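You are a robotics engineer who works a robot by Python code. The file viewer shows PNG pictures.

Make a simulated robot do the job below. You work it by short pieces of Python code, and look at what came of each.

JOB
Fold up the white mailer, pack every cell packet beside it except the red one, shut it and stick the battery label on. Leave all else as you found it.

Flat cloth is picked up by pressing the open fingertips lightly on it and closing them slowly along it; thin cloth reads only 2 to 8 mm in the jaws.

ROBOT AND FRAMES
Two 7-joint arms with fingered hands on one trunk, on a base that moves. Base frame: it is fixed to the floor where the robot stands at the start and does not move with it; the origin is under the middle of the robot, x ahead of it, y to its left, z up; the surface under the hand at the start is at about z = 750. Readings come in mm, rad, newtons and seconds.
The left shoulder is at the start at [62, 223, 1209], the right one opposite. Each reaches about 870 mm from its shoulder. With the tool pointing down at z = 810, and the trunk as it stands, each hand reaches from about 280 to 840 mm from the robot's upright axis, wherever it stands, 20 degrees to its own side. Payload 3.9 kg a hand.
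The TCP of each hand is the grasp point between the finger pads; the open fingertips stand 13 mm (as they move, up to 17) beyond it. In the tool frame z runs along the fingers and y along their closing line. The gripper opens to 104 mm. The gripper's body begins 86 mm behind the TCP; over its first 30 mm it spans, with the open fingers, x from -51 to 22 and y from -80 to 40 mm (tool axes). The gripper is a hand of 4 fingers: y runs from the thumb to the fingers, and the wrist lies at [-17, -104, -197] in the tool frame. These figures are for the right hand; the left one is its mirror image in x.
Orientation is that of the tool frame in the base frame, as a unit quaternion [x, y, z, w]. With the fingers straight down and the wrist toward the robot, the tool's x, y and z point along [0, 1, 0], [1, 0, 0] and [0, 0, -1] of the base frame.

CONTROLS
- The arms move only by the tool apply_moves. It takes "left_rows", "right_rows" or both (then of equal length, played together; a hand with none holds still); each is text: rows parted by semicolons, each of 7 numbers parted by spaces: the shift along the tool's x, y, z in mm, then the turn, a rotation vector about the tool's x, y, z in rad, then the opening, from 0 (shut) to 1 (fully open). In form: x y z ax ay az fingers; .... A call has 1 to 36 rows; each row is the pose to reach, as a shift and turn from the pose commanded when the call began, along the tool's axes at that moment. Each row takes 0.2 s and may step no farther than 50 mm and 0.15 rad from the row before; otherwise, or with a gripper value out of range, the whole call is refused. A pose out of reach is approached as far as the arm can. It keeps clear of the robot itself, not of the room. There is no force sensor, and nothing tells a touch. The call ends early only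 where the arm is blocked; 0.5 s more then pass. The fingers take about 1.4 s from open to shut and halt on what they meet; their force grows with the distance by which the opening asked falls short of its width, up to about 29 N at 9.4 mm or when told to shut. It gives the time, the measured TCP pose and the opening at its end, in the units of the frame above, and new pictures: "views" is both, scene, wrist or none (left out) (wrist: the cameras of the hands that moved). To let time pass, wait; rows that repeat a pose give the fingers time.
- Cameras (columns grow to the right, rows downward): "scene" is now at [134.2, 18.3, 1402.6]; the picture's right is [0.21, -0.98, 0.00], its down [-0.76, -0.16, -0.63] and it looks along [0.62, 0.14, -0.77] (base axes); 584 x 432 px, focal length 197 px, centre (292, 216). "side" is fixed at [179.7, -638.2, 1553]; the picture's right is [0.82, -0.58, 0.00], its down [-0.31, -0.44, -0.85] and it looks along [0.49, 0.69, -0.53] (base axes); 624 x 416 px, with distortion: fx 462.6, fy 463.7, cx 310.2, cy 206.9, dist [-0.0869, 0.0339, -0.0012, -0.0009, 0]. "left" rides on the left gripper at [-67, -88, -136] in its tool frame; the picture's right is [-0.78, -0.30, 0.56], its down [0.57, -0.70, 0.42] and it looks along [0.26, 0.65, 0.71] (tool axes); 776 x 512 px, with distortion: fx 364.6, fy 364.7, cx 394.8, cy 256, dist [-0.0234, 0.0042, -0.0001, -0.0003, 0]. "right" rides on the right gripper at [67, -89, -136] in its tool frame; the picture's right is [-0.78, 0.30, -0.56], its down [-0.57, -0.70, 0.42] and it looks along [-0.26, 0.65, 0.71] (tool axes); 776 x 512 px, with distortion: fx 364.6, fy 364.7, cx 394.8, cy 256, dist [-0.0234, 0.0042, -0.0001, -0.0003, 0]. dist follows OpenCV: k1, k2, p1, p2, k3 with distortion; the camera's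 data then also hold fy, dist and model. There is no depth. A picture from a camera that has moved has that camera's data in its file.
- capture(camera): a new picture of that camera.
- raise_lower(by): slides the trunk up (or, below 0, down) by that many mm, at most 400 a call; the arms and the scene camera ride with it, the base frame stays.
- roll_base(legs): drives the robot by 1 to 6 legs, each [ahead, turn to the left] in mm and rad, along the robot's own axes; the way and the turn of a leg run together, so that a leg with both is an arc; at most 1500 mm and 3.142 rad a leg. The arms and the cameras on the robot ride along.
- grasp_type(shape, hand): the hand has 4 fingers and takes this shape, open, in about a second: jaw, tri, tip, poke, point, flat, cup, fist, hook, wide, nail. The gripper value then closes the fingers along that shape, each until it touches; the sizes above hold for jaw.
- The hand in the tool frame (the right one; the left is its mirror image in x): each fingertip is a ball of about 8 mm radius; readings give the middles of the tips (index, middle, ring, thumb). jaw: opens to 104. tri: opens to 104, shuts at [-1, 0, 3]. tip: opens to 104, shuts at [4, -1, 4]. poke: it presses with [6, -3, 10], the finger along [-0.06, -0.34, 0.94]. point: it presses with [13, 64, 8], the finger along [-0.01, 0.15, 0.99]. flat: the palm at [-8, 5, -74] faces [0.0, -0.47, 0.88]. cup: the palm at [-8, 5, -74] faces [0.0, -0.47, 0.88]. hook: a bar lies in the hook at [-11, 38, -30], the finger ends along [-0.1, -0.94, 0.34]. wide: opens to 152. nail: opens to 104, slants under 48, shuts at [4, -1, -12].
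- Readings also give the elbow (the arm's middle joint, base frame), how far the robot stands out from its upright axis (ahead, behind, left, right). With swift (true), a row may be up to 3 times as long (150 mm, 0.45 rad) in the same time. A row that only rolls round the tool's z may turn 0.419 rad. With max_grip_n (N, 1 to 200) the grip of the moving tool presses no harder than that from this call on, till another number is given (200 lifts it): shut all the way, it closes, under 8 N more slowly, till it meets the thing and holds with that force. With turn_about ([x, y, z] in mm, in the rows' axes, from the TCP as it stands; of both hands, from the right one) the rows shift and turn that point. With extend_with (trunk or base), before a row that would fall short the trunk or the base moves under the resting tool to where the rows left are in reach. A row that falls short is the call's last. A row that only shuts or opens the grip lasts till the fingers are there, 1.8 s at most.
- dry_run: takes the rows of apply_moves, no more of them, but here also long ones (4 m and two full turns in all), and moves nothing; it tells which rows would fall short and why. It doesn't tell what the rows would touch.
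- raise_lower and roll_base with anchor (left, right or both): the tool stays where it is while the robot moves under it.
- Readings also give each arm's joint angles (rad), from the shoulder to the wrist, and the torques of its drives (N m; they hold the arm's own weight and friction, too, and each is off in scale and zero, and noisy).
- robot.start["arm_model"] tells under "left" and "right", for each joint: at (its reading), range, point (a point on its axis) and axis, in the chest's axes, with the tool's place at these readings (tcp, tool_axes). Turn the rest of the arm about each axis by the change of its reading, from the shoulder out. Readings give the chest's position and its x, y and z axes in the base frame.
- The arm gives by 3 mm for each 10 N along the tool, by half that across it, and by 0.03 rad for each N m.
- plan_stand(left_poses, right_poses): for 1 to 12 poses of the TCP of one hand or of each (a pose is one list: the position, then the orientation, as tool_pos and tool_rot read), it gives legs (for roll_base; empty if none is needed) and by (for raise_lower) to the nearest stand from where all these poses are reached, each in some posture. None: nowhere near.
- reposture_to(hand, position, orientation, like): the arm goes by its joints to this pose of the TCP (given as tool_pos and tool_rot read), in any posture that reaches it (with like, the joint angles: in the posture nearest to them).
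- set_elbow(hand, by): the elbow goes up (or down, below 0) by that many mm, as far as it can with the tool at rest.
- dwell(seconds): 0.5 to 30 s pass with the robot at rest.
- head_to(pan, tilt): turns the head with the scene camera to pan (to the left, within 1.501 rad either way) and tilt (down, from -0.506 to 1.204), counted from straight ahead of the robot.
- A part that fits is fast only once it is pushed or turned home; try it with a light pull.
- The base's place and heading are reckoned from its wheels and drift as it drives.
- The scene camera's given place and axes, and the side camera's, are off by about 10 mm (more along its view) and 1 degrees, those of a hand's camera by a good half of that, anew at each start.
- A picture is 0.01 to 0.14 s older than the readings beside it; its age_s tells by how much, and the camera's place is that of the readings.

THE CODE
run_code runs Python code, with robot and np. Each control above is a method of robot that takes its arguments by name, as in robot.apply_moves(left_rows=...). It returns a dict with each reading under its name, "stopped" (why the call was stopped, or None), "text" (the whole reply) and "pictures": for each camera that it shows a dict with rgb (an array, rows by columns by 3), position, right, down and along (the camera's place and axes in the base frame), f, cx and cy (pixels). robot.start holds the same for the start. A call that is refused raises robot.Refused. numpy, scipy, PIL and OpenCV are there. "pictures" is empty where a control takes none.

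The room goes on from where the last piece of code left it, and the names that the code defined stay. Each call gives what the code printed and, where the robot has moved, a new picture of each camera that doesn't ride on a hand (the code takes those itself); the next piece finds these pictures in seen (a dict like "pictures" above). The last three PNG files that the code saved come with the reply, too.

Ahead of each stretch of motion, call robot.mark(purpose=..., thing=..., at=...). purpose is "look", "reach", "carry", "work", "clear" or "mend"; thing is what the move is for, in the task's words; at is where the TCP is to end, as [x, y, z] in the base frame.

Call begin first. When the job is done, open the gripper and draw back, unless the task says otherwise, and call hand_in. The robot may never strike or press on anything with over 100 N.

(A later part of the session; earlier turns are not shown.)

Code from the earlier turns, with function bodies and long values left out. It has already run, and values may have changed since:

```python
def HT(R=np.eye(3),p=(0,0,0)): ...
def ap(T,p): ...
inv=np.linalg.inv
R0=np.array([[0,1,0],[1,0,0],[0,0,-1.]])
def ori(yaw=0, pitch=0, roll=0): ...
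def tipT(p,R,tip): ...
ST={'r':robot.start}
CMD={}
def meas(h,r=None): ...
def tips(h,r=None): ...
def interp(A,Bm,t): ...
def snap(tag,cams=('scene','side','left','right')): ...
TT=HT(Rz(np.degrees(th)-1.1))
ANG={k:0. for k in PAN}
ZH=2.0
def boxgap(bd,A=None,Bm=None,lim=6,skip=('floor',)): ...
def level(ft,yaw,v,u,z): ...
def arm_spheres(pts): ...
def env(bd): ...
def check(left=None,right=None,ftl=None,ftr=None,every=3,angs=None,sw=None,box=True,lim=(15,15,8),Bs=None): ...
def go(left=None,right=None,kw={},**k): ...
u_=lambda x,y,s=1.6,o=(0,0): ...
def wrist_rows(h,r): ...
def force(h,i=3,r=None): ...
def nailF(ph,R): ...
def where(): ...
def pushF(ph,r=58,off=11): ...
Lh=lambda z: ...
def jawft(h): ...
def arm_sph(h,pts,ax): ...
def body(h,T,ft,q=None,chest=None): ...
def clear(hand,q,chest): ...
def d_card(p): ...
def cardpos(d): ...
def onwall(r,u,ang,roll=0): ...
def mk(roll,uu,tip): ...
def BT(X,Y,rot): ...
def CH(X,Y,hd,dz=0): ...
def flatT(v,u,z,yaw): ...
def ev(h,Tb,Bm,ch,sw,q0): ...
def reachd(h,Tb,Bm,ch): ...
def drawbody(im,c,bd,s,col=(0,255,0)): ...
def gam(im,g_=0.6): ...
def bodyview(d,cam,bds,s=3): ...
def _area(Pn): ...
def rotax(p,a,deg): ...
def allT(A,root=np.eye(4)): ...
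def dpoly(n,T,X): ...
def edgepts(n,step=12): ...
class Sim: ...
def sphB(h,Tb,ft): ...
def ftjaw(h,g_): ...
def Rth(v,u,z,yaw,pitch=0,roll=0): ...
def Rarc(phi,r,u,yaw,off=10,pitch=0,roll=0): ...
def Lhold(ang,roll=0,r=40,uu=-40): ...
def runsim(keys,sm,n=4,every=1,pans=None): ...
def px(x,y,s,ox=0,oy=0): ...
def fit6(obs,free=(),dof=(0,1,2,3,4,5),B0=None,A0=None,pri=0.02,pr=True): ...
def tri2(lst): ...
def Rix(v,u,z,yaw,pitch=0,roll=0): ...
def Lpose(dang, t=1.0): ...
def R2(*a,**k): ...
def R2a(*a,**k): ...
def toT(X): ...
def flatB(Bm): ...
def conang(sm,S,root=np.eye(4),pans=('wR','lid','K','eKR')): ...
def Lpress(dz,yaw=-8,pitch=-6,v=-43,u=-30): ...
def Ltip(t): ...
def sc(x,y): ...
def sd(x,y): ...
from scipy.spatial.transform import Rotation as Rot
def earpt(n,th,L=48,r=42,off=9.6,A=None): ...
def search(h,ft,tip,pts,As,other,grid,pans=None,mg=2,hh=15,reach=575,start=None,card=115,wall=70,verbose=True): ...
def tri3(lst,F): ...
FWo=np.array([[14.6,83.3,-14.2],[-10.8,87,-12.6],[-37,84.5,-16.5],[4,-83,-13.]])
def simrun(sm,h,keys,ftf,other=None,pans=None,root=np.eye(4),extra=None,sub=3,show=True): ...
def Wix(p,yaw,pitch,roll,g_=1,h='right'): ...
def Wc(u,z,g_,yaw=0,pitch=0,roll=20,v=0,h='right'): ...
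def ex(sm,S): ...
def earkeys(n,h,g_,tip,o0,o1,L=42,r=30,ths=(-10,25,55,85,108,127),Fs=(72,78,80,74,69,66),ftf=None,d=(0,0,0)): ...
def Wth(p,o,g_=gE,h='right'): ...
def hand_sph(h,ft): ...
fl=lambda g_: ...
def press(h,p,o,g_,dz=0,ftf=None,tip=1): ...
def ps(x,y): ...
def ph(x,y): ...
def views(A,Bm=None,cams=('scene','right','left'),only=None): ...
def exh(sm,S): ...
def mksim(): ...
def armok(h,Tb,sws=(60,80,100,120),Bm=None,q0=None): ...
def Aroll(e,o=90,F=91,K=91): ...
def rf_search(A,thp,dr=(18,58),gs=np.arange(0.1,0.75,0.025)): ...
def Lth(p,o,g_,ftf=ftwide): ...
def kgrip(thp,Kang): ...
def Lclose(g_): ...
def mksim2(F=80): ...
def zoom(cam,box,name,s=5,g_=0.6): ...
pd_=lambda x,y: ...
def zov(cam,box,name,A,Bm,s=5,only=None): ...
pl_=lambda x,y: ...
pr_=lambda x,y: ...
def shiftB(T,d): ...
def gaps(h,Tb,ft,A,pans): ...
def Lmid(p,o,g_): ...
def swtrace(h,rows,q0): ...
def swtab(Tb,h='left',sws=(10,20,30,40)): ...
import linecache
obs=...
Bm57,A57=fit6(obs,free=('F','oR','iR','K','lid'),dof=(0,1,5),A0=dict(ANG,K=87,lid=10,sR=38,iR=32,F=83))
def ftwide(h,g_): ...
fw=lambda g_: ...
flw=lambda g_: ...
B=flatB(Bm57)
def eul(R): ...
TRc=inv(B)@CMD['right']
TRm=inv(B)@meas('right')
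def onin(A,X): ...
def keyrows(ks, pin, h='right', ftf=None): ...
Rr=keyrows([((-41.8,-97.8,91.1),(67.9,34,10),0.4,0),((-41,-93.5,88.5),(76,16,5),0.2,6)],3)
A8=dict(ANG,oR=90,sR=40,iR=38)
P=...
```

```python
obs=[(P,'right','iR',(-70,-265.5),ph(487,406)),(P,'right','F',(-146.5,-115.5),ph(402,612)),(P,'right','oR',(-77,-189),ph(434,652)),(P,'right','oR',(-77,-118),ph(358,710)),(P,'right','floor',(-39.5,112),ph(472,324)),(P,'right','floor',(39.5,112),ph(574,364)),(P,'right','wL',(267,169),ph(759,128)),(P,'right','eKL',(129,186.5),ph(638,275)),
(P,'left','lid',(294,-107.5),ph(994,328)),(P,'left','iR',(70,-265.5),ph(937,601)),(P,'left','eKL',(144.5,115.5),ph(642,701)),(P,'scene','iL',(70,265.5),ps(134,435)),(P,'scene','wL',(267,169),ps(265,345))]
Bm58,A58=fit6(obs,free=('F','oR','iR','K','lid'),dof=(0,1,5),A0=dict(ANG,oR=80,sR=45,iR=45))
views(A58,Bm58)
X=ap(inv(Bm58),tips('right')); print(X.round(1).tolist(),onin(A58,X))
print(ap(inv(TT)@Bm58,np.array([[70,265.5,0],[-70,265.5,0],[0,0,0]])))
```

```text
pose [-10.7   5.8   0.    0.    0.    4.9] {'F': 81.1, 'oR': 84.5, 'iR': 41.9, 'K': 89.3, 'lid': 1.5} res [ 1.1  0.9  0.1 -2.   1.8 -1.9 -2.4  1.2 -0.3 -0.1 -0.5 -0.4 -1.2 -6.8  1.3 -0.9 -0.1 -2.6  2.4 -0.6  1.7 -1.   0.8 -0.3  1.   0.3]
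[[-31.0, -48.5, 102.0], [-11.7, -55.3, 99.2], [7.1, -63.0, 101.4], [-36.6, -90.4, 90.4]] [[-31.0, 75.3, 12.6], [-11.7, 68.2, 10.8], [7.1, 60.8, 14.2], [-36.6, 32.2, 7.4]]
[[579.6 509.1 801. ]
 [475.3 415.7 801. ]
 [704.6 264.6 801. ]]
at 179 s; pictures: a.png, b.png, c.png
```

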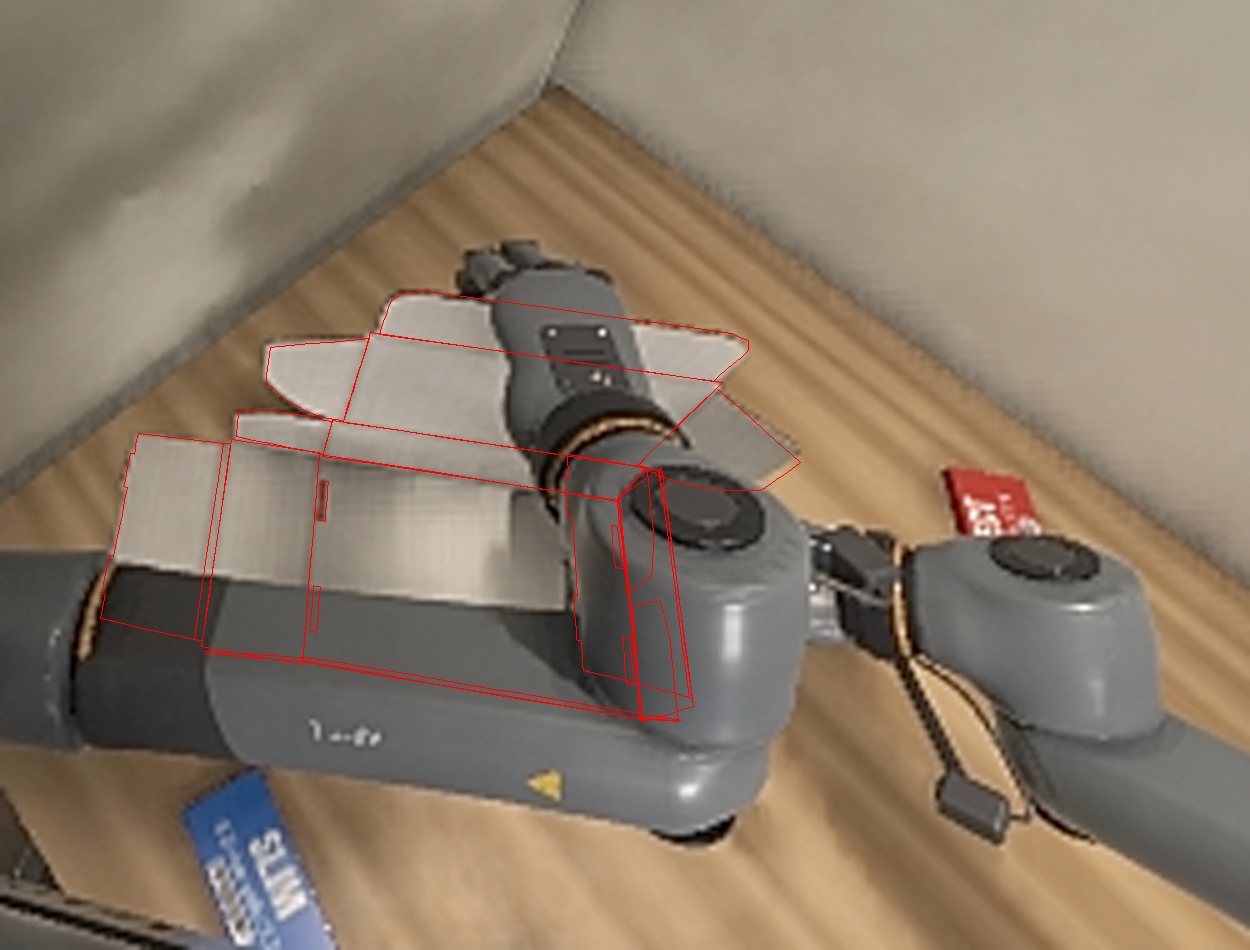

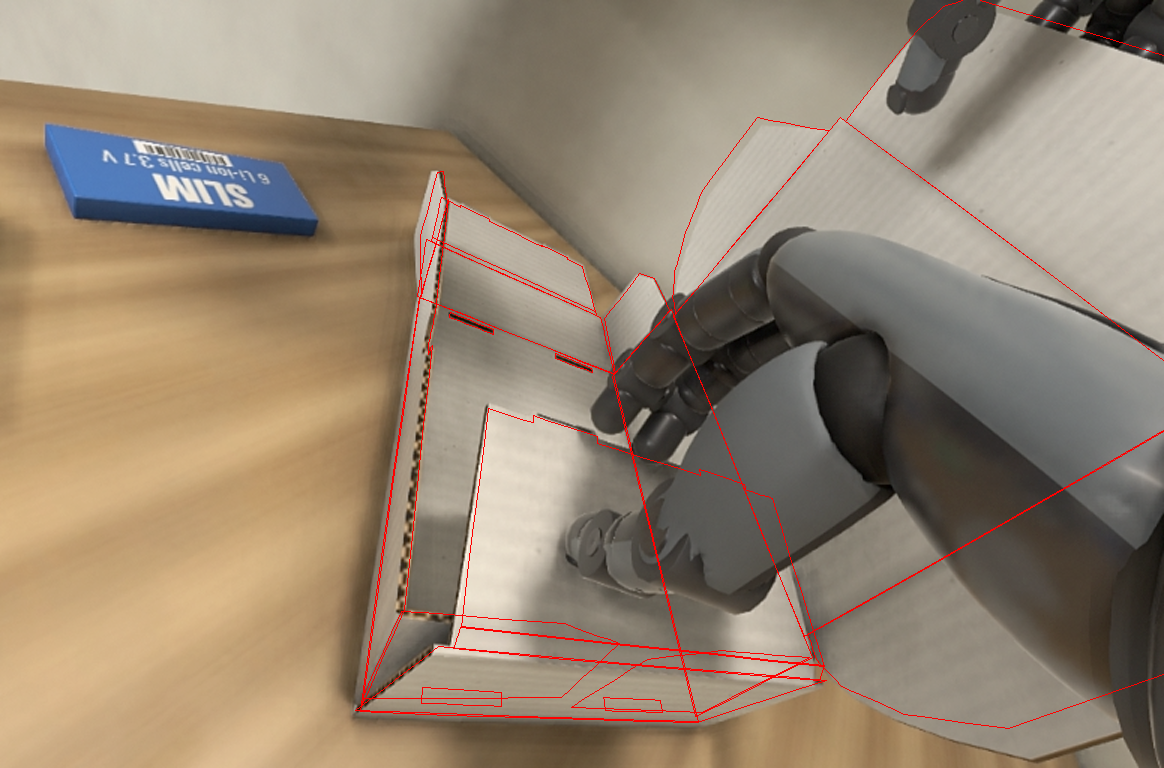

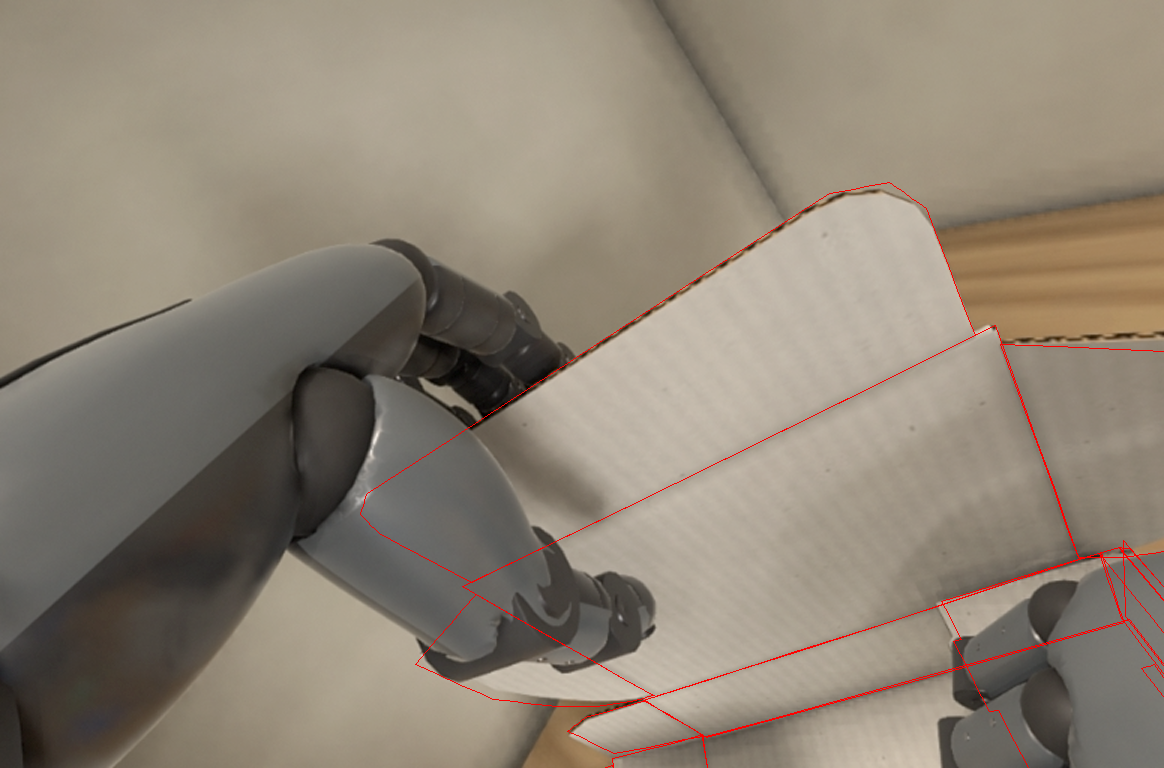

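```python
B=flatB(Bm58); ANG.update({k:A58[k] for k in ('F','oR','sR','iR','K','lid')}); ANG.update(eFR=86,eKR=86)
TRc=inv(B)@CMD['right']; o0=eul(TRc[:3,:3]); thc=ap(TRc,np.array([0,-19.5,2.2])); print(o0,thc)
Rr=[]
for i,g_ in enumerate((0.165,0.13,0.095,0.06,0.03)):
    t=(i+1)/5; R_=ori(o0[0],o0[1]+4*t,o0[2]); Rr.append((B@tipT(thc+[0,0,-0.5*t],R_,[0,-19.5+10*t,2.2+0.8*t]),g_))
robot.mark(purpose='work',thing='roll the right inner wall of the mailer over the ears',at=Rr[-1][0][:3,3].round().tolist())
if go(None,Rr,ftl=fl,ftr=fw,box=False,every=0,lim=(40,30,15)):
    print(ST['r']['right_fingertips'])
    P=snap('c12'); views(ANG,B); print(onin(ANG,ap(inv(B),tips('right'))))
```

```text
(np.float64(71.1), np.float64(16.0), np.float64(5.0)) [-37.  -92.1  90.3]
DRY 5 ['every row is in reach']
right wide w 7.5 tcp [-34.1 -85.8  98.8] err [-0.2 -1.   2.9] 0.005 sw 107 clr 145 437 q [0.073, 1.316, -1.063, 1.667, -0.38, 0.677, 0.927]
   tips [[-38.2, -70.5, 99.4], [-21.1, -78.1, 97.4], [-2.7, -86.0, 100.2], [-37.2, -93.0, 95.2]]
[[8.8, 12.3, 4.7], [-9.9, 10.6, 4.4], [-29.6, 10.8, -0.5], [0.2, -8.6, 0.8]]
[[-38.2, 53.2, 13.3], [-21.1, 45.3, 12.4], [-2.7, 37.9, 16.4], [-37.2, 30.3, 12.5]]
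at 181 s; pictures: scene, side, a.png, b.png, c.png
```

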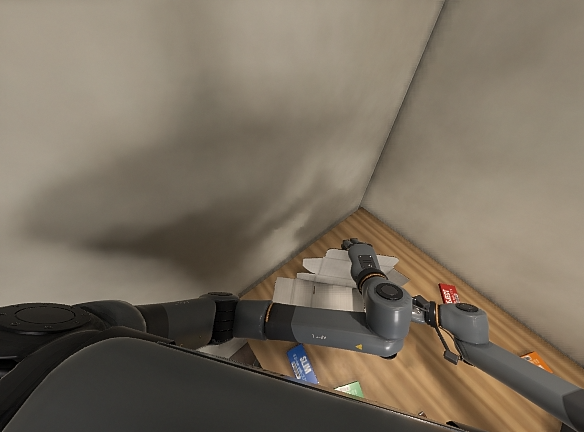

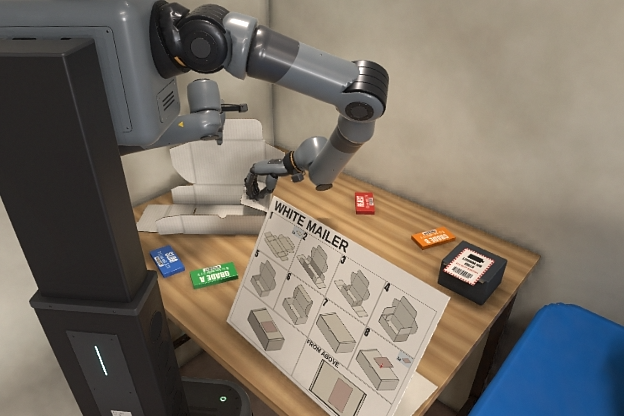

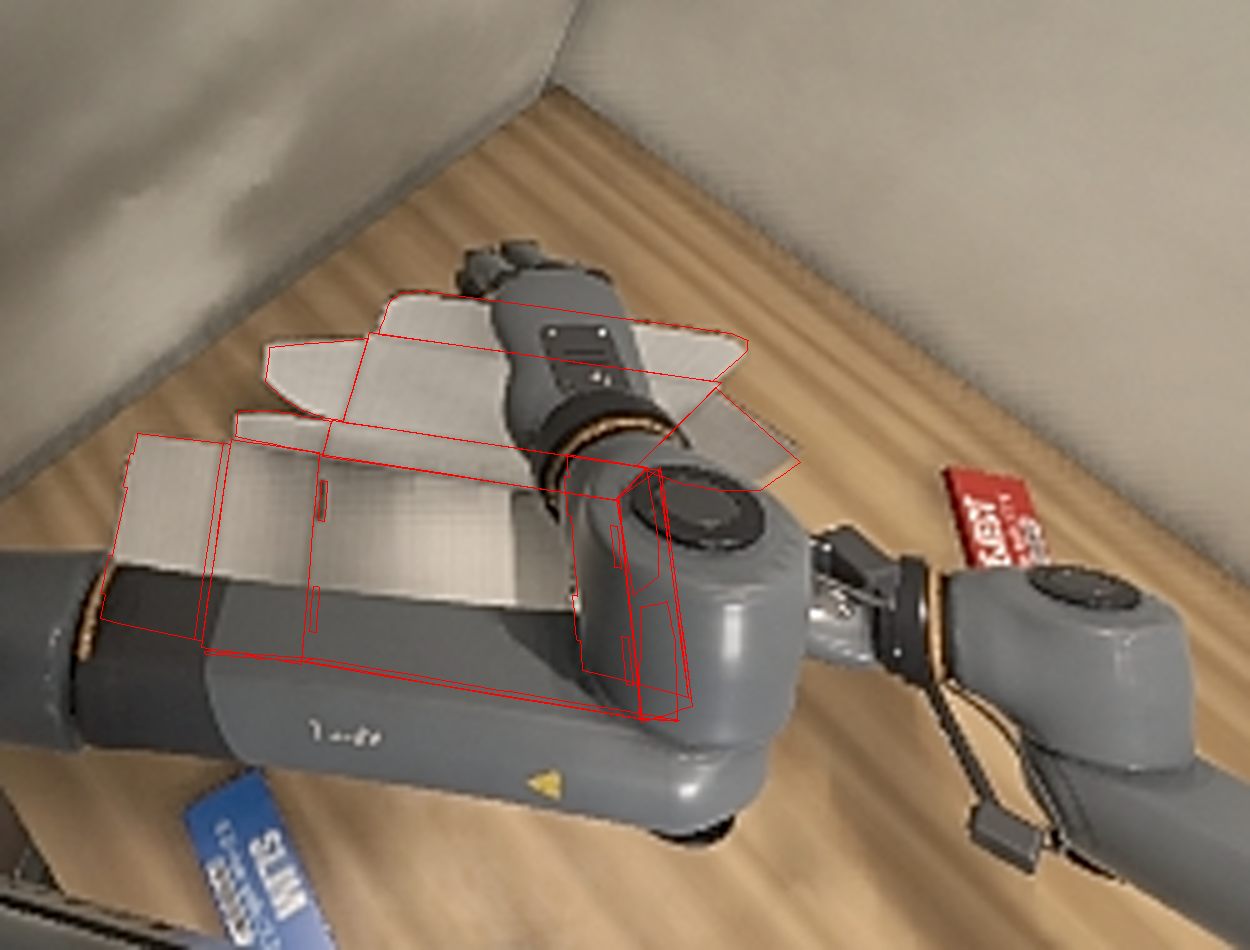

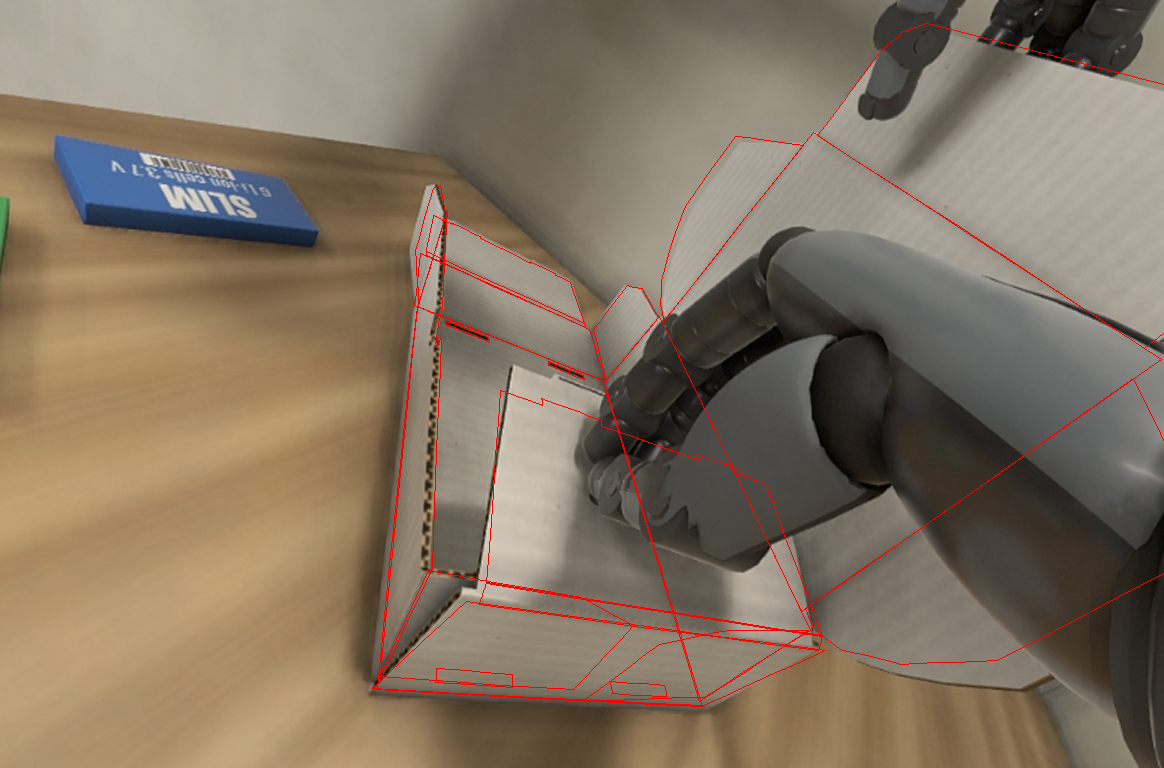

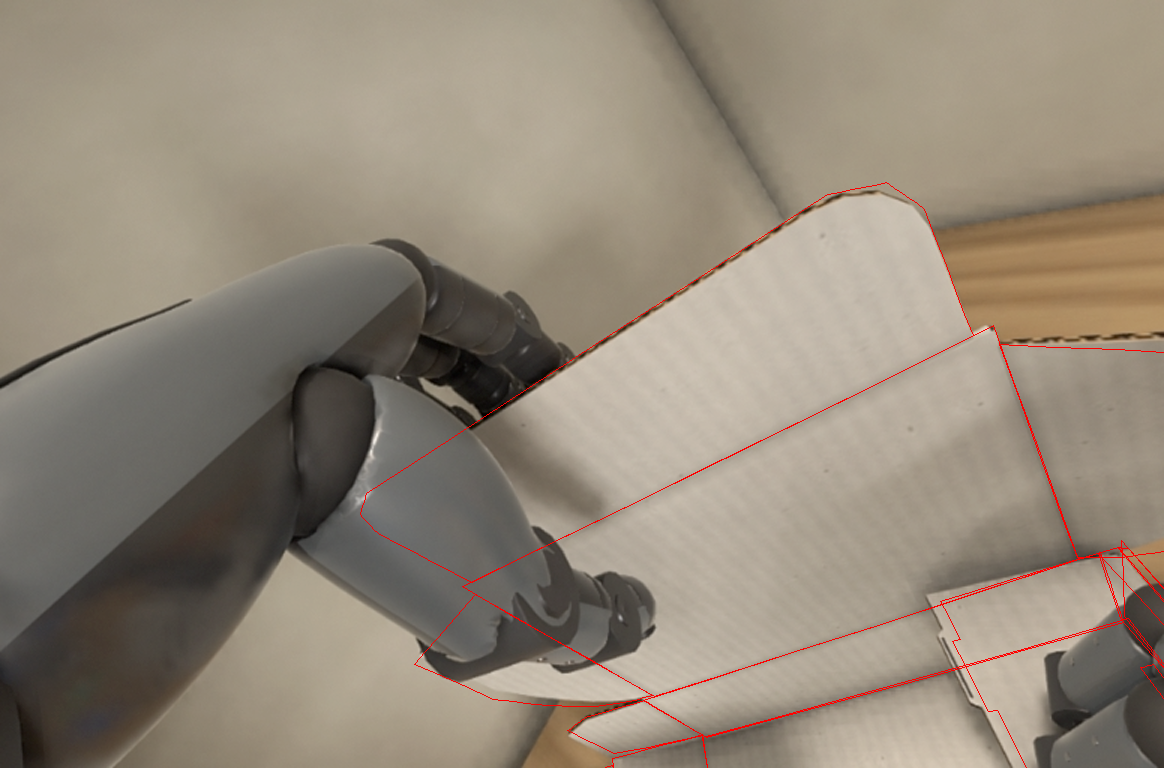

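```python
ANG.update(oR=87,sR=40,iR=38)
TRc=inv(B)@CMD['right']; p0=ap(TRc,fw(0.03)[1]); print(p0)
ks=[(p0,eul(TRc[:3,:3]),0.03,0),(p0+[0,0.5,-6.5],(72,8,6),0.07,2),(p0+[0,0.5,-11.5],(74,-8,7),0.2,3),(p0+[0,0.5,-13.5],(77,-6,7),0.36,3),(p0+[0,0,-14.5],(80,10,6),0.45,3),(p0+[0,-0.5,-16],(83,21,5),0.42,2)]
Rr=keyrows(ks,1)
for T,g_ in Rr:
    o_=[]
    for A in (dict(ANG,oR=87,sR=47,iR=47),dict(ANG,oR=75,sR=52,iR=52)):
        S=sphB('right',inv(B)@T,fw(g_)); S[:,2]+=2.5; Ts=allT(A); o_.append([round(float((dpoly(n,Ts[n],S[30:40,:3])[0]-S[30:40,3]-1.25).min())) for n in ('oR','sR','iR')])
    print(round(g_,2),S[[9,19,29,39],:3].round().tolist(),o_,gaps('right',inv(B)@T,fw(g_),ANG,['wR','lid'])[0])
robot.mark(purpose='work',thing='roll the right inner wall of the mailer over the ears',at=Rr[-1][0][:3,3].round().tolist())
ok=check(None,Rr,ftl=fl,ftr=fw,box=False,every=3,lim=(40,30,15))
```

```text
[-20.1 -77.9  94.7]
0.05 [[-37.0, -72.0, 96.0], [-20.0, -78.0, 94.0], [-2.0, -85.0, 96.0], [-39.0, -97.0, 90.0]] [[19, 13, 2], [32, 26, 3]] {'wR': (35.1, 51), 'lid': (49.7, 54)}
0.07 [[-38.0, -72.0, 93.0], [-20.0, -77.0, 91.0], [-1.0, -84.0, 93.0], [-39.0, -100.0, 89.0]] [[17, 11, 1], [30, 24, 2]] {'wR': (32.8, 51), 'lid': (46.3, 54)}
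0.11 [[-38.0, -72.0, 91.0], [-20.0, -77.0, 89.0], [-1.0, -84.0, 91.0], [-41.0, -107.0, 90.0]] [[12, 6, 2], [25, 20, 3]] {'wR': (32.3, 50), 'lid': (44.3, 54)}
0.16 [[-38.0, -72.0, 90.0], [-20.0, -77.0, 87.0], [-0.0, -83.0, 89.0], [-42.0, -113.0, 92.0]] [[10, 4, 4], [21, 15, 5]] {'wR': (31.1, 50), 'lid': (42.4, 54)}
0.2 [[-39.0, -72.0, 88.0], [-20.0, -77.0, 86.0], [0.0, -83.0, 87.0], [-43.0, -120.0, 95.0]] [[11, 7, 7], [19, 13, 9]] {'wR': (31.4, 50), 'lid': (40.6, 54)}
0.25 [[-39.0, -73.0, 87.0], [-20.0, -77.0, 85.0], [1.0, -82.0, 86.0], [-44.0, -128.0, 95.0]] [[12, 10, 10], [15, 9, 9]] {'wR': (29.7, 50), 'lid': (41.9, 54)}
0.31 [[-40.0, -73.0, 87.0], [-20.0, -77.0, 84.0], [1.0, -82.0, 86.0], [-45.0, -136.0, 94.0]] [[15, 15, 15], [13, 9, 9]] {'wR': (27.9, 50), 'lid': (43.0, 54)}
0.36 [[-40.0, -73.0, 86.0], [-20.0, -77.0, 84.0], [1.0, -82.0, 85.0], [-46.0, -145.0, 94.0]] [[21, 21, 22], [14, 11, 11]] {'wR': (26.3, 50), 'lid': (44.0, 54)}
0.39 [[-40.0, -74.0, 86.0], [-20.0, -78.0, 83.0], [2.0, -82.0, 85.0], [-46.0, -150.0, 87.0]] [[22, 22, 24], [11, 10, 11]] {'wR': (23.9, 51), 'lid': (46.5, 54)}
0.42 [[-41.0, -74.0, 85.0], [-20.0, -78.0, 83.0], [2.0, -82.0, 84.0], [-47.0, -155.0, 79.0]] [[24, 24, 28], [10, 10, 13]] {'wR': (24.5, 51), 'lid': (48.9, 54)}
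0.45 [[-41.0, -75.0, 85.0], [-20.0, -78.0, 83.0], [2.0, -83.0, 84.0], [-47.0, -159.0, 71.0]] [[28, 28, 33], [13, 13, 17]] {'wR': (25.1, 52), 'lid': (51.8, 54)}
0.43 [[-41.0, -76.0, 84.0], [-20.0, -78.0, 82.0], [2.0, -83.0, 84.0], [-45.0, -156.0, 62.0]] [[25, 26, 31], [11, 11, 16]] {'wR': (25.0, 52), 'lid': (53.8, 54)}
0.42 [[-41.0, -76.0, 83.0], [-20.0, -78.0, 81.0], [2.0, -83.0, 83.0], [-43.0, -153.0, 55.0]] [[22, 26, 31], [10, 11, 16]] {'wR': (25.4, 53), 'lid': (56.2, 54)}
 2 hh(81, cam, arm) | r e0 sw110 j6 0.5 j7 1.4 env(161, 286, 78.5) 
 5 hh(56, cam, arm) | r e0 sw113 j6 0.5 j7 1.7 env(171, 264, 74.5) 
 8 hh(92, cam, arm) | r e0 sw113 j6 0.6 j7 1.4 env(172, 264, 72.8) 
11 hh(129, tT, m0) | r e0 sw111 j6 0.8 j7 0.9 env(179, 235, 51.3) 
12 hh(133, tT, r1) | r e0 sw110 j6 0.9 j7 0.8 env(172, 225, 43.6)
at 181 s; pictures: none, as the robot has not moved
```

```python
if go(None,Rr,ftl=fl,ftr=fw,box=False,every=0,lim=(40,30,15)):
    print(ST['r']['right_fingertips'])
    A=dict(ANG,oR=84,sR=50,iR=50)
    P=snap('c13'); views(A,B); print(onin(A,ap(inv(B),tips('right'))))
```

```text
DRY 13 ['every row is in reach']
right wide w 66.7 tcp [ -35.5 -115.6   69.8] err [ 1.1 -0.2  0.7] 0.006 sw 109 clr 172 445 q [0.248, 1.227, -1.215, 1.391, -0.419, 0.955, 0.827]
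   tips [[-39.7, -76.5, 80.5], [-18.0, -74.0, 81.4], [2.6, -82.2, 83.0], [-41.4, -151.9, 52.1]]
[[9.7, 39.3, 4.6], [-11.4, 45.0, 3.9], [-32.6, 40.9, -1.4], [0.0, -40.7, 3.3]]
[[-39.7, 44.6, 5.7], [-18.0, 47.0, 6.8], [2.6, 38.7, 7.8], [-41.4, -28.7, -27.9]]
at 184 s; pictures: scene, side, a.png, b.png, c.png
```

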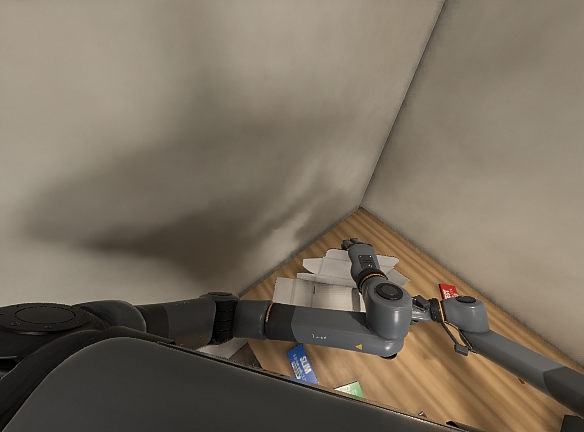

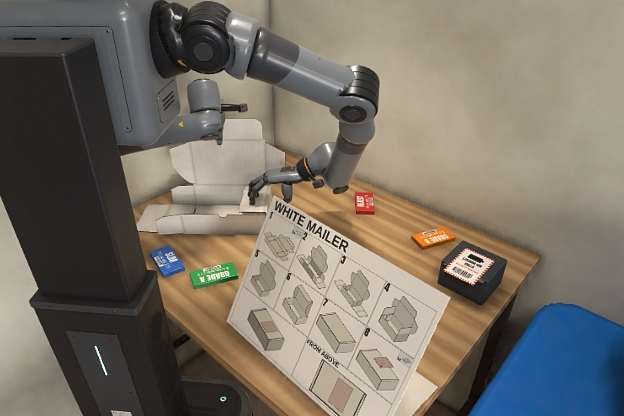

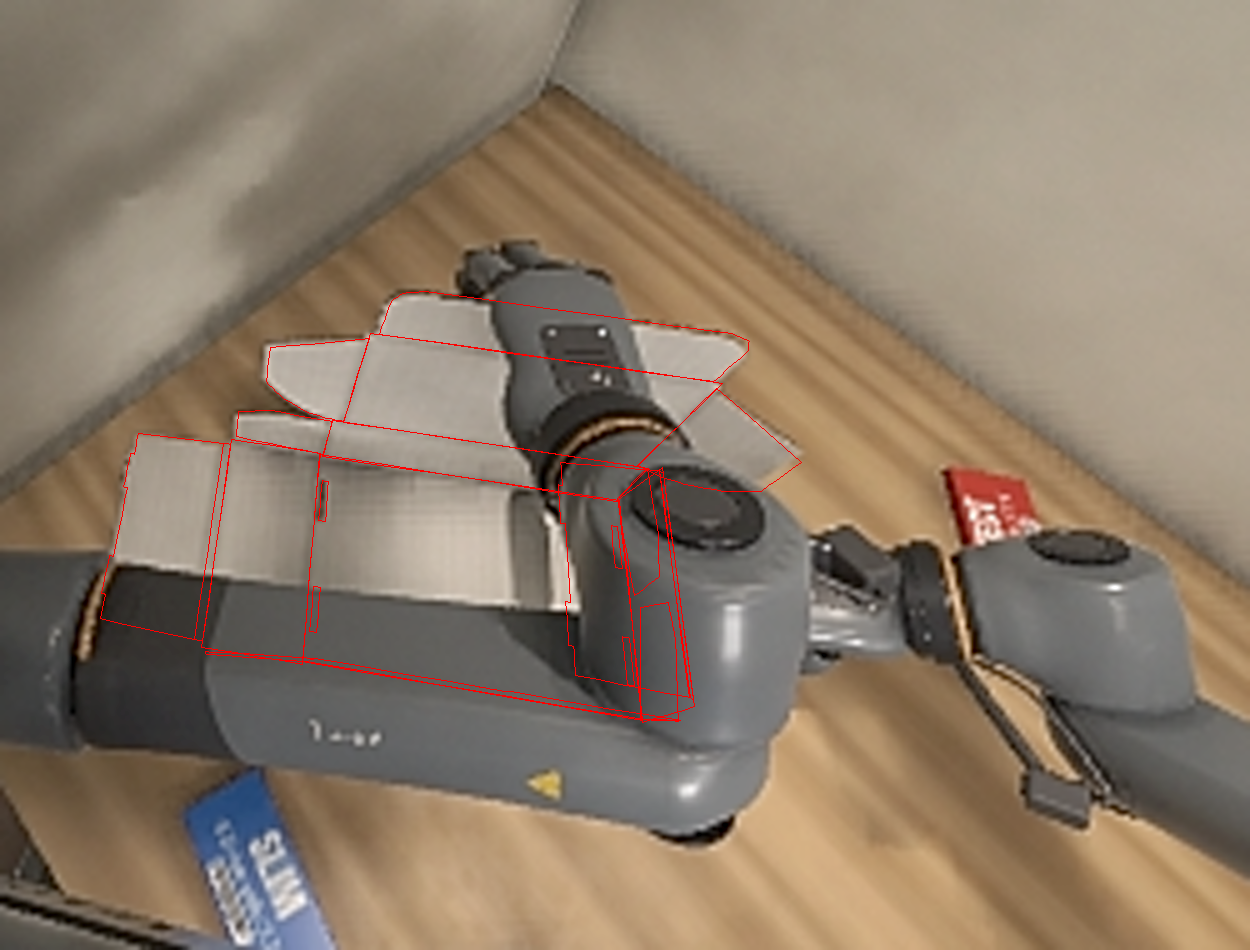

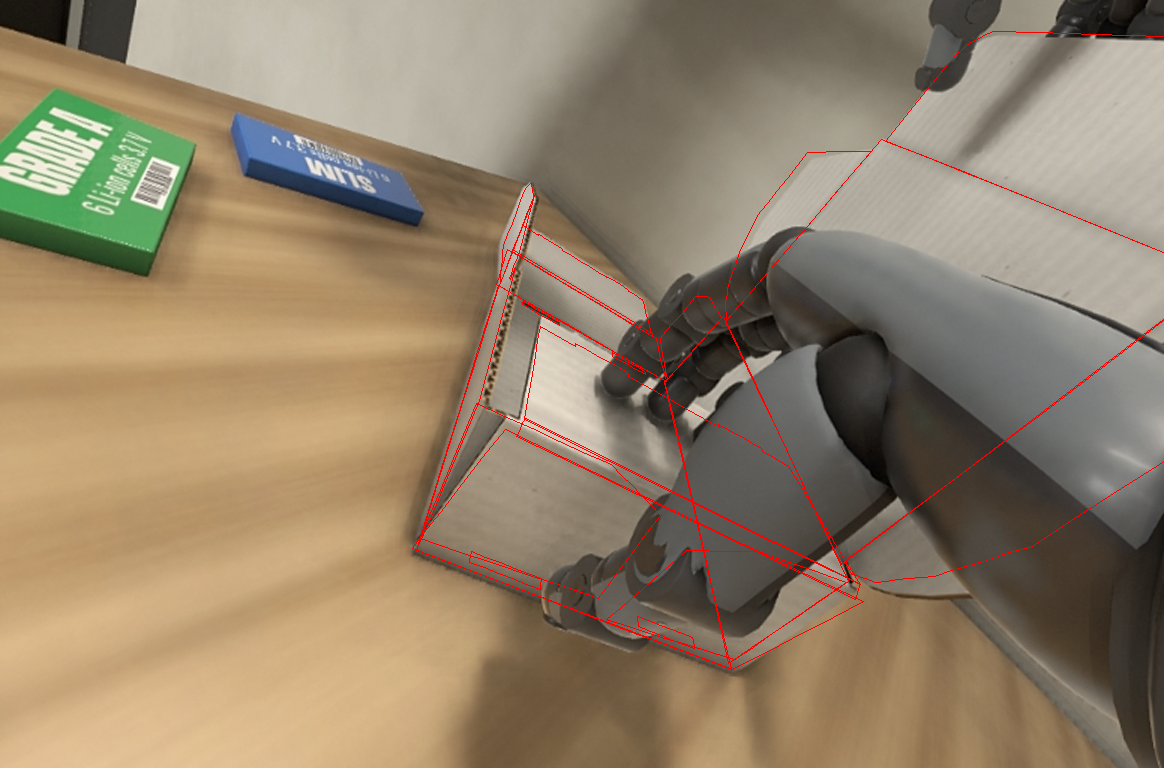

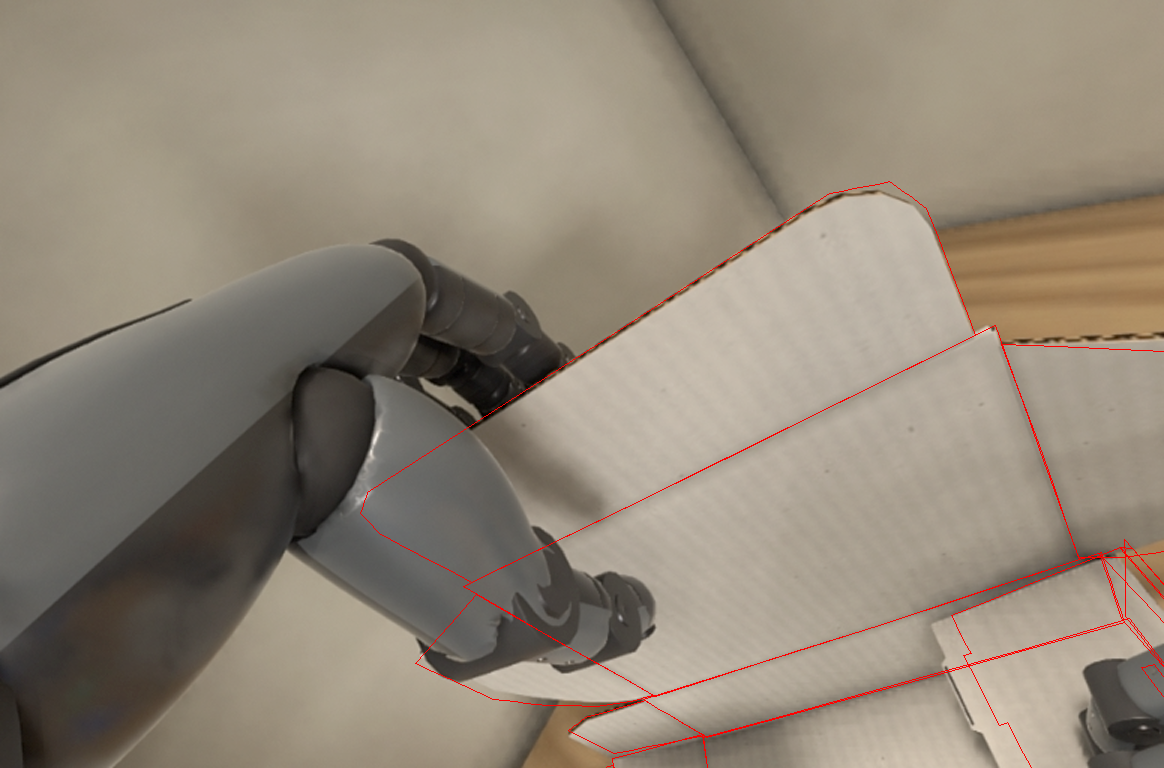

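```python
TRc=inv(B)@CMD['right']; p0=ap(TRc,fw(0.42)[1])
ks=[(p0,eul(TRc[:3,:3]),0.42,0),((-19,-72,68),(86,16,4),0.32,2),((-18,-75.5,53.5),(88,10,3),0.24,2),((-17,-84,41.5),(90,5,2),0.175,2),((-17,-93,35.5),(90,2,1),0.115,2)]
Rr=keyrows(ks,1)
for T,g_ in Rr: print(round(g_,2),ap(inv(B)@T,fw(g_)).round().tolist(),gaps('right',inv(B)@T,fw(g_),ANG,['wR','lid','F','eFR'])[0])
robot.mark(purpose='work',thing='roll the right inner wall of the mailer over the ears',at=Rr[-1][0][:3,3].round().tolist())
if go(None,Rr,ftl=fl,ftr=fw,box=False,every=3,lim=(40,30,15)):
    print(ST['r']['right_fingertips'])
    A=dict(ANG,oR=90,sR=78,iR=85,eFR=90,eKR=90)
    P=snap('c14'); views(A,B); print(onin(A,ap(inv(B),tips('right'))))
```

```text
0.37 [[-40.0, -74.0, 75.0], [-20.0, -75.0, 73.0], [2.0, -79.0, 75.0], [-39.0, -144.0, 52.0]] {'wR': (22.7, 52), 'lid': (51.8, 54), 'F': (36.9, 9), 'eFR': (15.5, 39)}
0.32 [[-39.0, -71.0, 69.0], [-19.0, -72.0, 68.0], [2.0, -75.0, 70.0], [-36.0, -135.0, 52.0]] {'wR': (20.7, 51), 'lid': (49.4, 54), 'F': (36.9, 9), 'eFR': (6.1, 39)}
0.28 [[-39.0, -73.0, 62.0], [-18.0, -74.0, 61.0], [3.0, -76.0, 63.0], [-33.0, -132.0, 49.0]] {'wR': (18.9, 51), 'lid': (48.6, 54), 'F': (36.5, 9), 'eFR': (2.9, 39)}
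0.24 [[-38.0, -75.0, 54.0], [-18.0, -76.0, 54.0], [3.0, -77.0, 56.0], [-31.0, -128.0, 46.0]] {'wR': (18.3, 50), 'lid': (48.0, 54), 'F': (36.2, 9), 'eFR': (-0.7, 39)}
0.21 [[-37.0, -80.0, 48.0], [-18.0, -80.0, 47.0], [3.0, -81.0, 51.0], [-30.0, -128.0, 43.0]] {'wR': (16.3, 50), 'lid': (47.8, 53), 'F': (35.9, 9), 'eFR': (-0.9, 39)}
0.17 [[-36.0, -84.0, 42.0], [-17.0, -84.0, 41.0], [3.0, -84.0, 45.0], [-28.0, -128.0, 39.0]] {'wR': (14.9, 50), 'lid': (47.6, 53), 'F': (35.7, 9), 'eFR': (-1.3, 39)}
0.14 [[-36.0, -89.0, 39.0], [-17.0, -88.0, 39.0], [3.0, -89.0, 42.0], [-28.0, -128.0, 38.0]] {'wR': (15.8, 50), 'lid': (48.5, 53), 'F': (35.4, 9), 'eFR': (-1.3, 39)}
0.12 [[-36.0, -93.0, 36.0], [-17.0, -93.0, 36.0], [3.0, -93.0, 39.0], [-28.0, -128.0, 36.0]] {'wR': (16.8, 55), 'lid': (49.4, 53), 'F': (35.2, 9), 'eFR': (-1.3, 39)}
 2 hh(122, tT, palm) | r e0 sw108 j6 0.8 j7 0.9 env(180, 242, 40.9) 
 5 hh(124, tT, palm) | r e0 sw108 j6 0.7 j7 1.0 env(188, 254, 30.8) 
 7 hh(124, cam, arm) | r e0 sw109 j6 0.7 j7 1.1 env(189, 259, 27.2) 
DRY 8 ['every row is in reach']
right wide w 27.3 tcp [ -27.6 -109.1   40.5] err [0.4 0.7 1.4] 0.004 sw 109 clr 189 396 q [0.438, 1.236, -1.384, 1.491, -0.782, 0.681, 1.075]
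   tips [[-36.4, -90.0, 38.3], [-17.0, -86.5, 38.2], [3.0, -86.8, 40.9], [-27.5, -123.3, 39.4]]
[[8.9, 19.0, 3.0], [-10.5, 22.6, 2.9], [-30.5, 22.5, -0.1], [-0.2, -14.2, 0.6]]
[[-36.4, 41.8, 10.4], [-17.0, 42.9, 13.7], [3.0, 40.3, 14.2], [-27.5, 31.0, -21.2]]
at 186 s; pictures: scene, side, a.png, b.png, c.png
```

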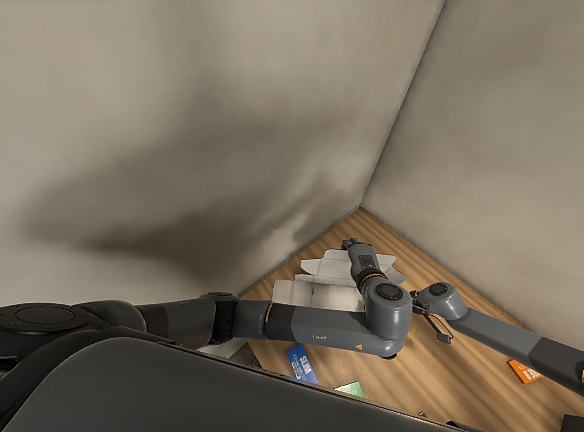

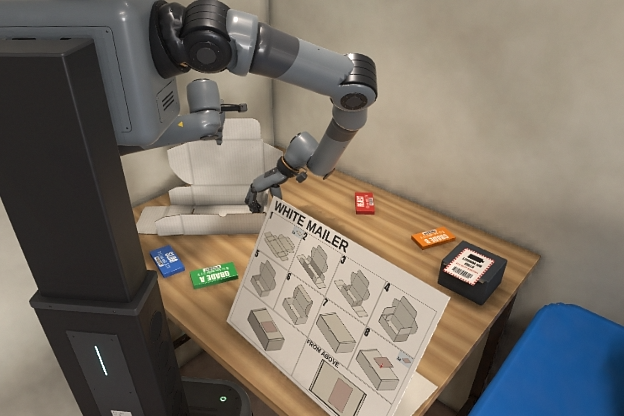

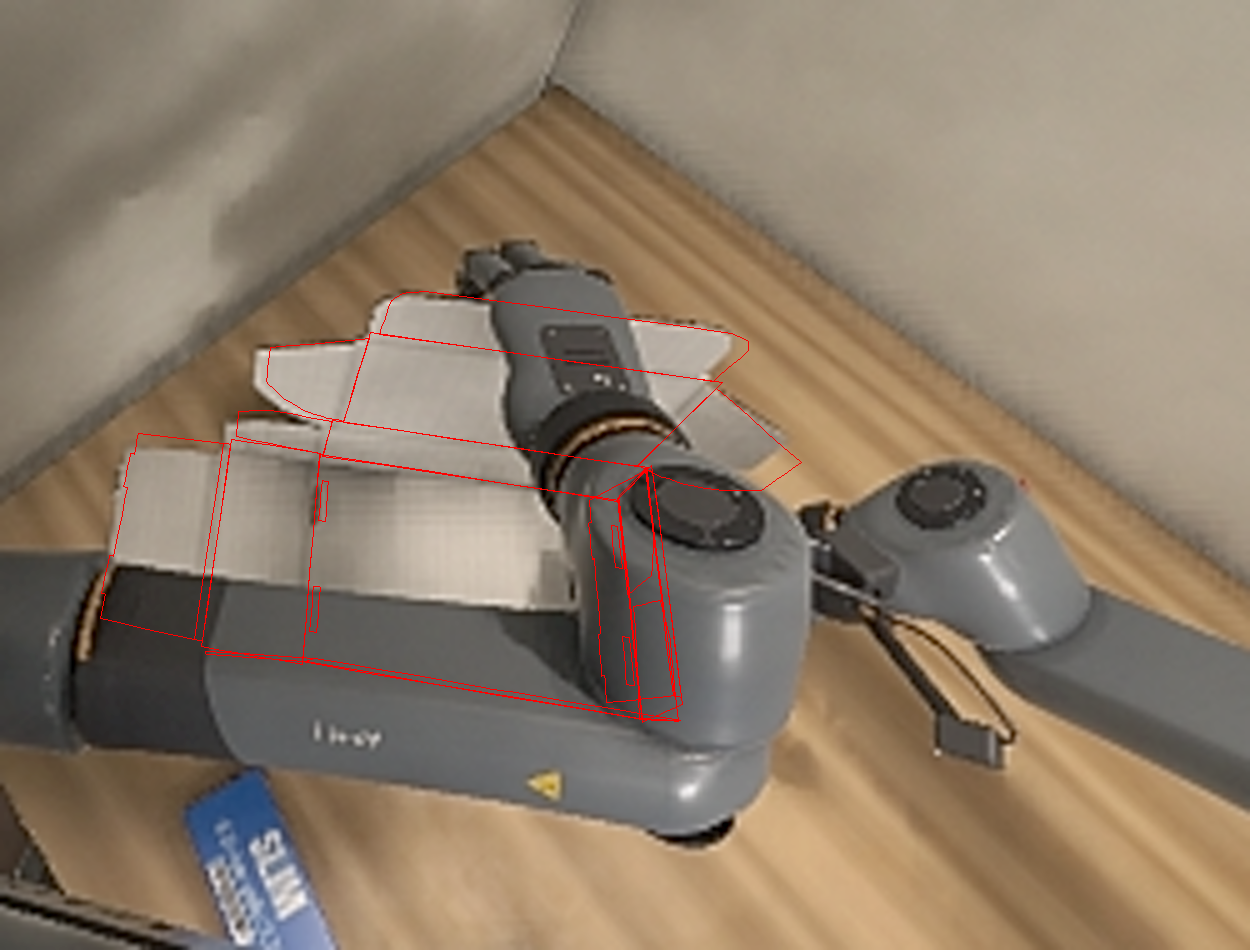

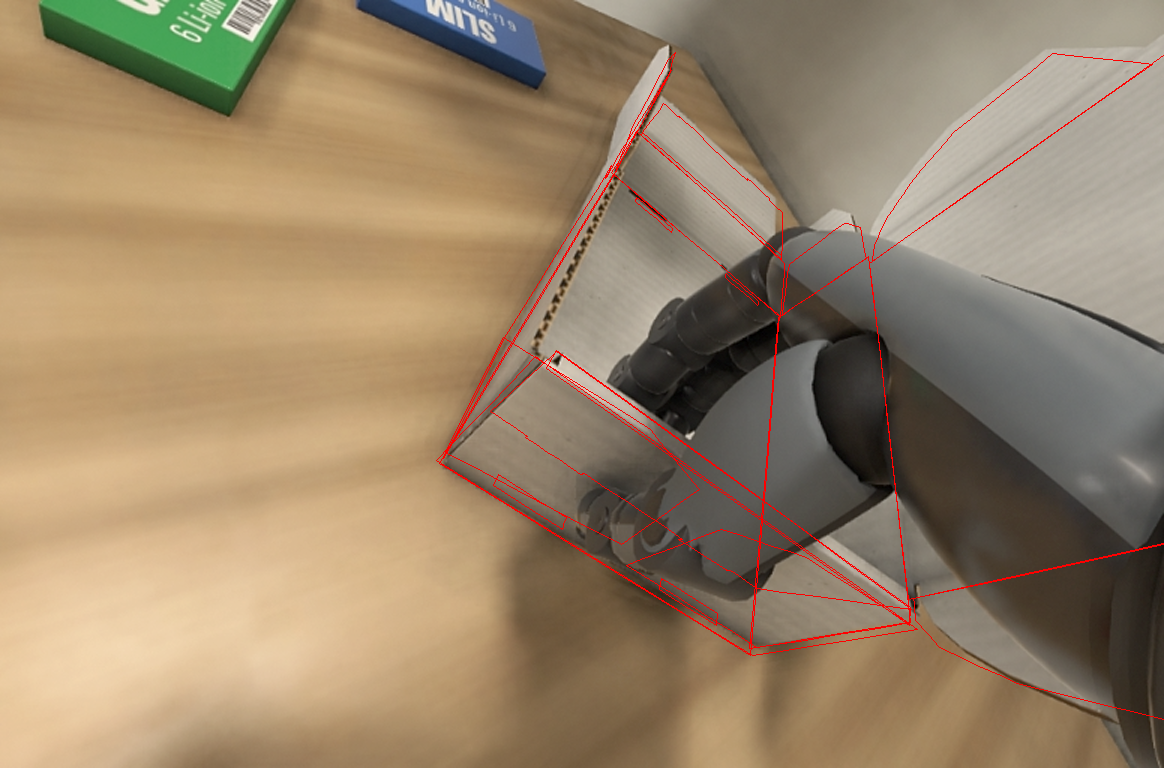

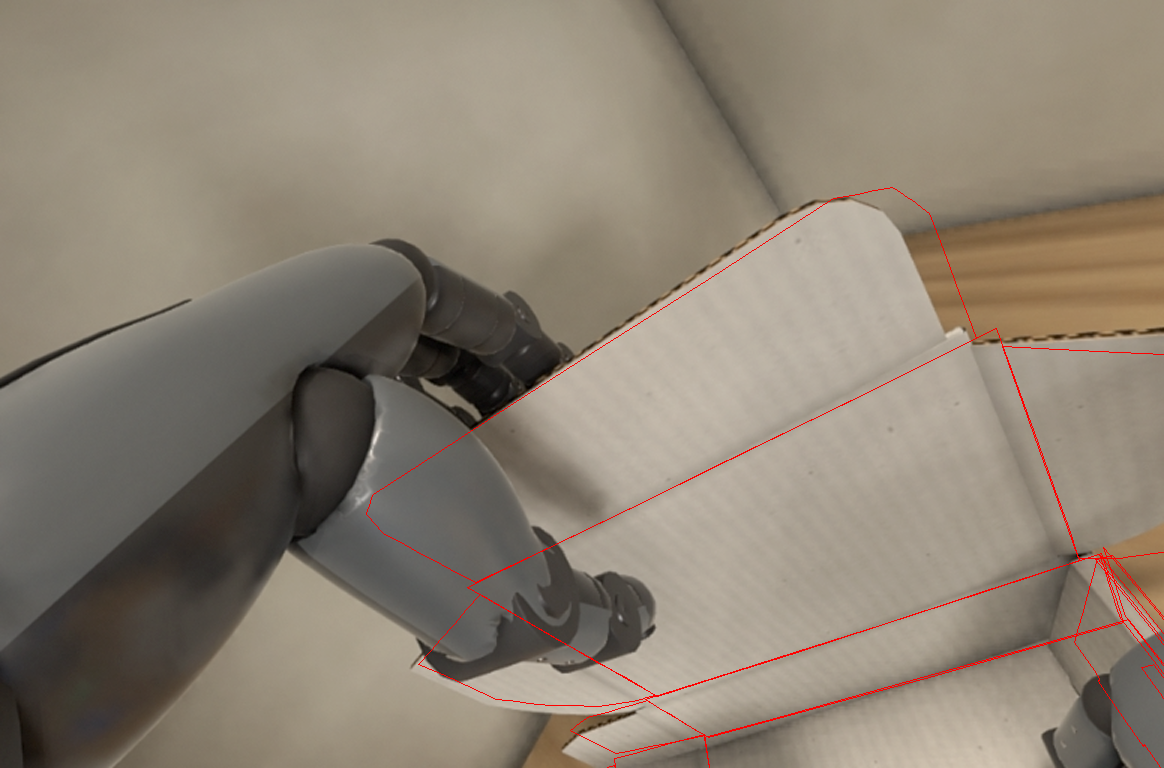

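```python
zoom('left',(640,340,776,512),'c.png',5.5,0.7)
obs=[(P,'right','F',(-146.5,-115.5),ph(536,354)),(P,'right','oR',(-77,-189),ph(541,362)),(P,'right','oR',(-77,-118),ph(444,462)),(P,'right','oR',(77,-118),ph(751,646)),(P,'right','oR',(77,-189),ph(909,613)),(P,'right','floor',(-39.5,112),ph(646,206)),(P,'right','wL',(267,169),ph(1053,48)),(P,'right','eKL',(129,186.5),ph(833,209)),
(P,'left','lid',(294,-107.5),ph(964,330)),(P,'left','iR',(70,-265.5),ph(1048,642)),(P,'left','eKL',(144.5,115.5),ph(633,712)),(P,'scene','iL',(70,265.5),ps(128,448)),(P,'scene','wL',(267,169),ps(255,349))]
Bm59,A59=fit6(obs,free=('F','oR','iR','K','lid'),dof=(0,1,5),A0=dict(ANG,F=89,oR=90,sR=75,iR=85,eFR=90,eKR=90))
zov('left',(640,340,776,512),'a.png',A59,Bm59,5.5); zov('right',(280,200,640,460),'b.png',A59,Bm59,3.4)
X=ap(inv(Bm59),tips('right')); print(X.round(1).tolist(),onin(A59,X))
print(ap(allT(A59)['iR'],np.array([[40,-268.5,ZH],[0,-196,ZH]])))
```

```text
pose [-2.1  3.3  0.   0.   0.   1.9] {'F': 87.5, 'oR': 90.5, 'iR': 84.0, 'K': 89.4, 'lid': -0.4} res [ 1.  -1.5 -0.6 -1.4 -2.3 -0.2  3.3 -1.2  4.4  0.8  0.8  1.2 -4.5 -1.6  2.3  2.  -0.9 -2.4  0.4  2.5  4.1  0.7  0.1 -0.5  1.2  0.3]
[[-37.3, -92.2, 38.3], [-17.8, -89.3, 38.2], [2.2, -90.2, 40.9], [-29.5, -125.7, 39.4]] [[-37.3, 41.6, 5.2], [-17.8, 42.7, 7.8], [2.2, 39.9, 7.9], [-29.5, 28.9, -25.9]]
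[[  40.   -86.2    7.6]
 [   0.  -111.6   75.5]]
at 186 s; pictures: c.png, a.png, b.png
```

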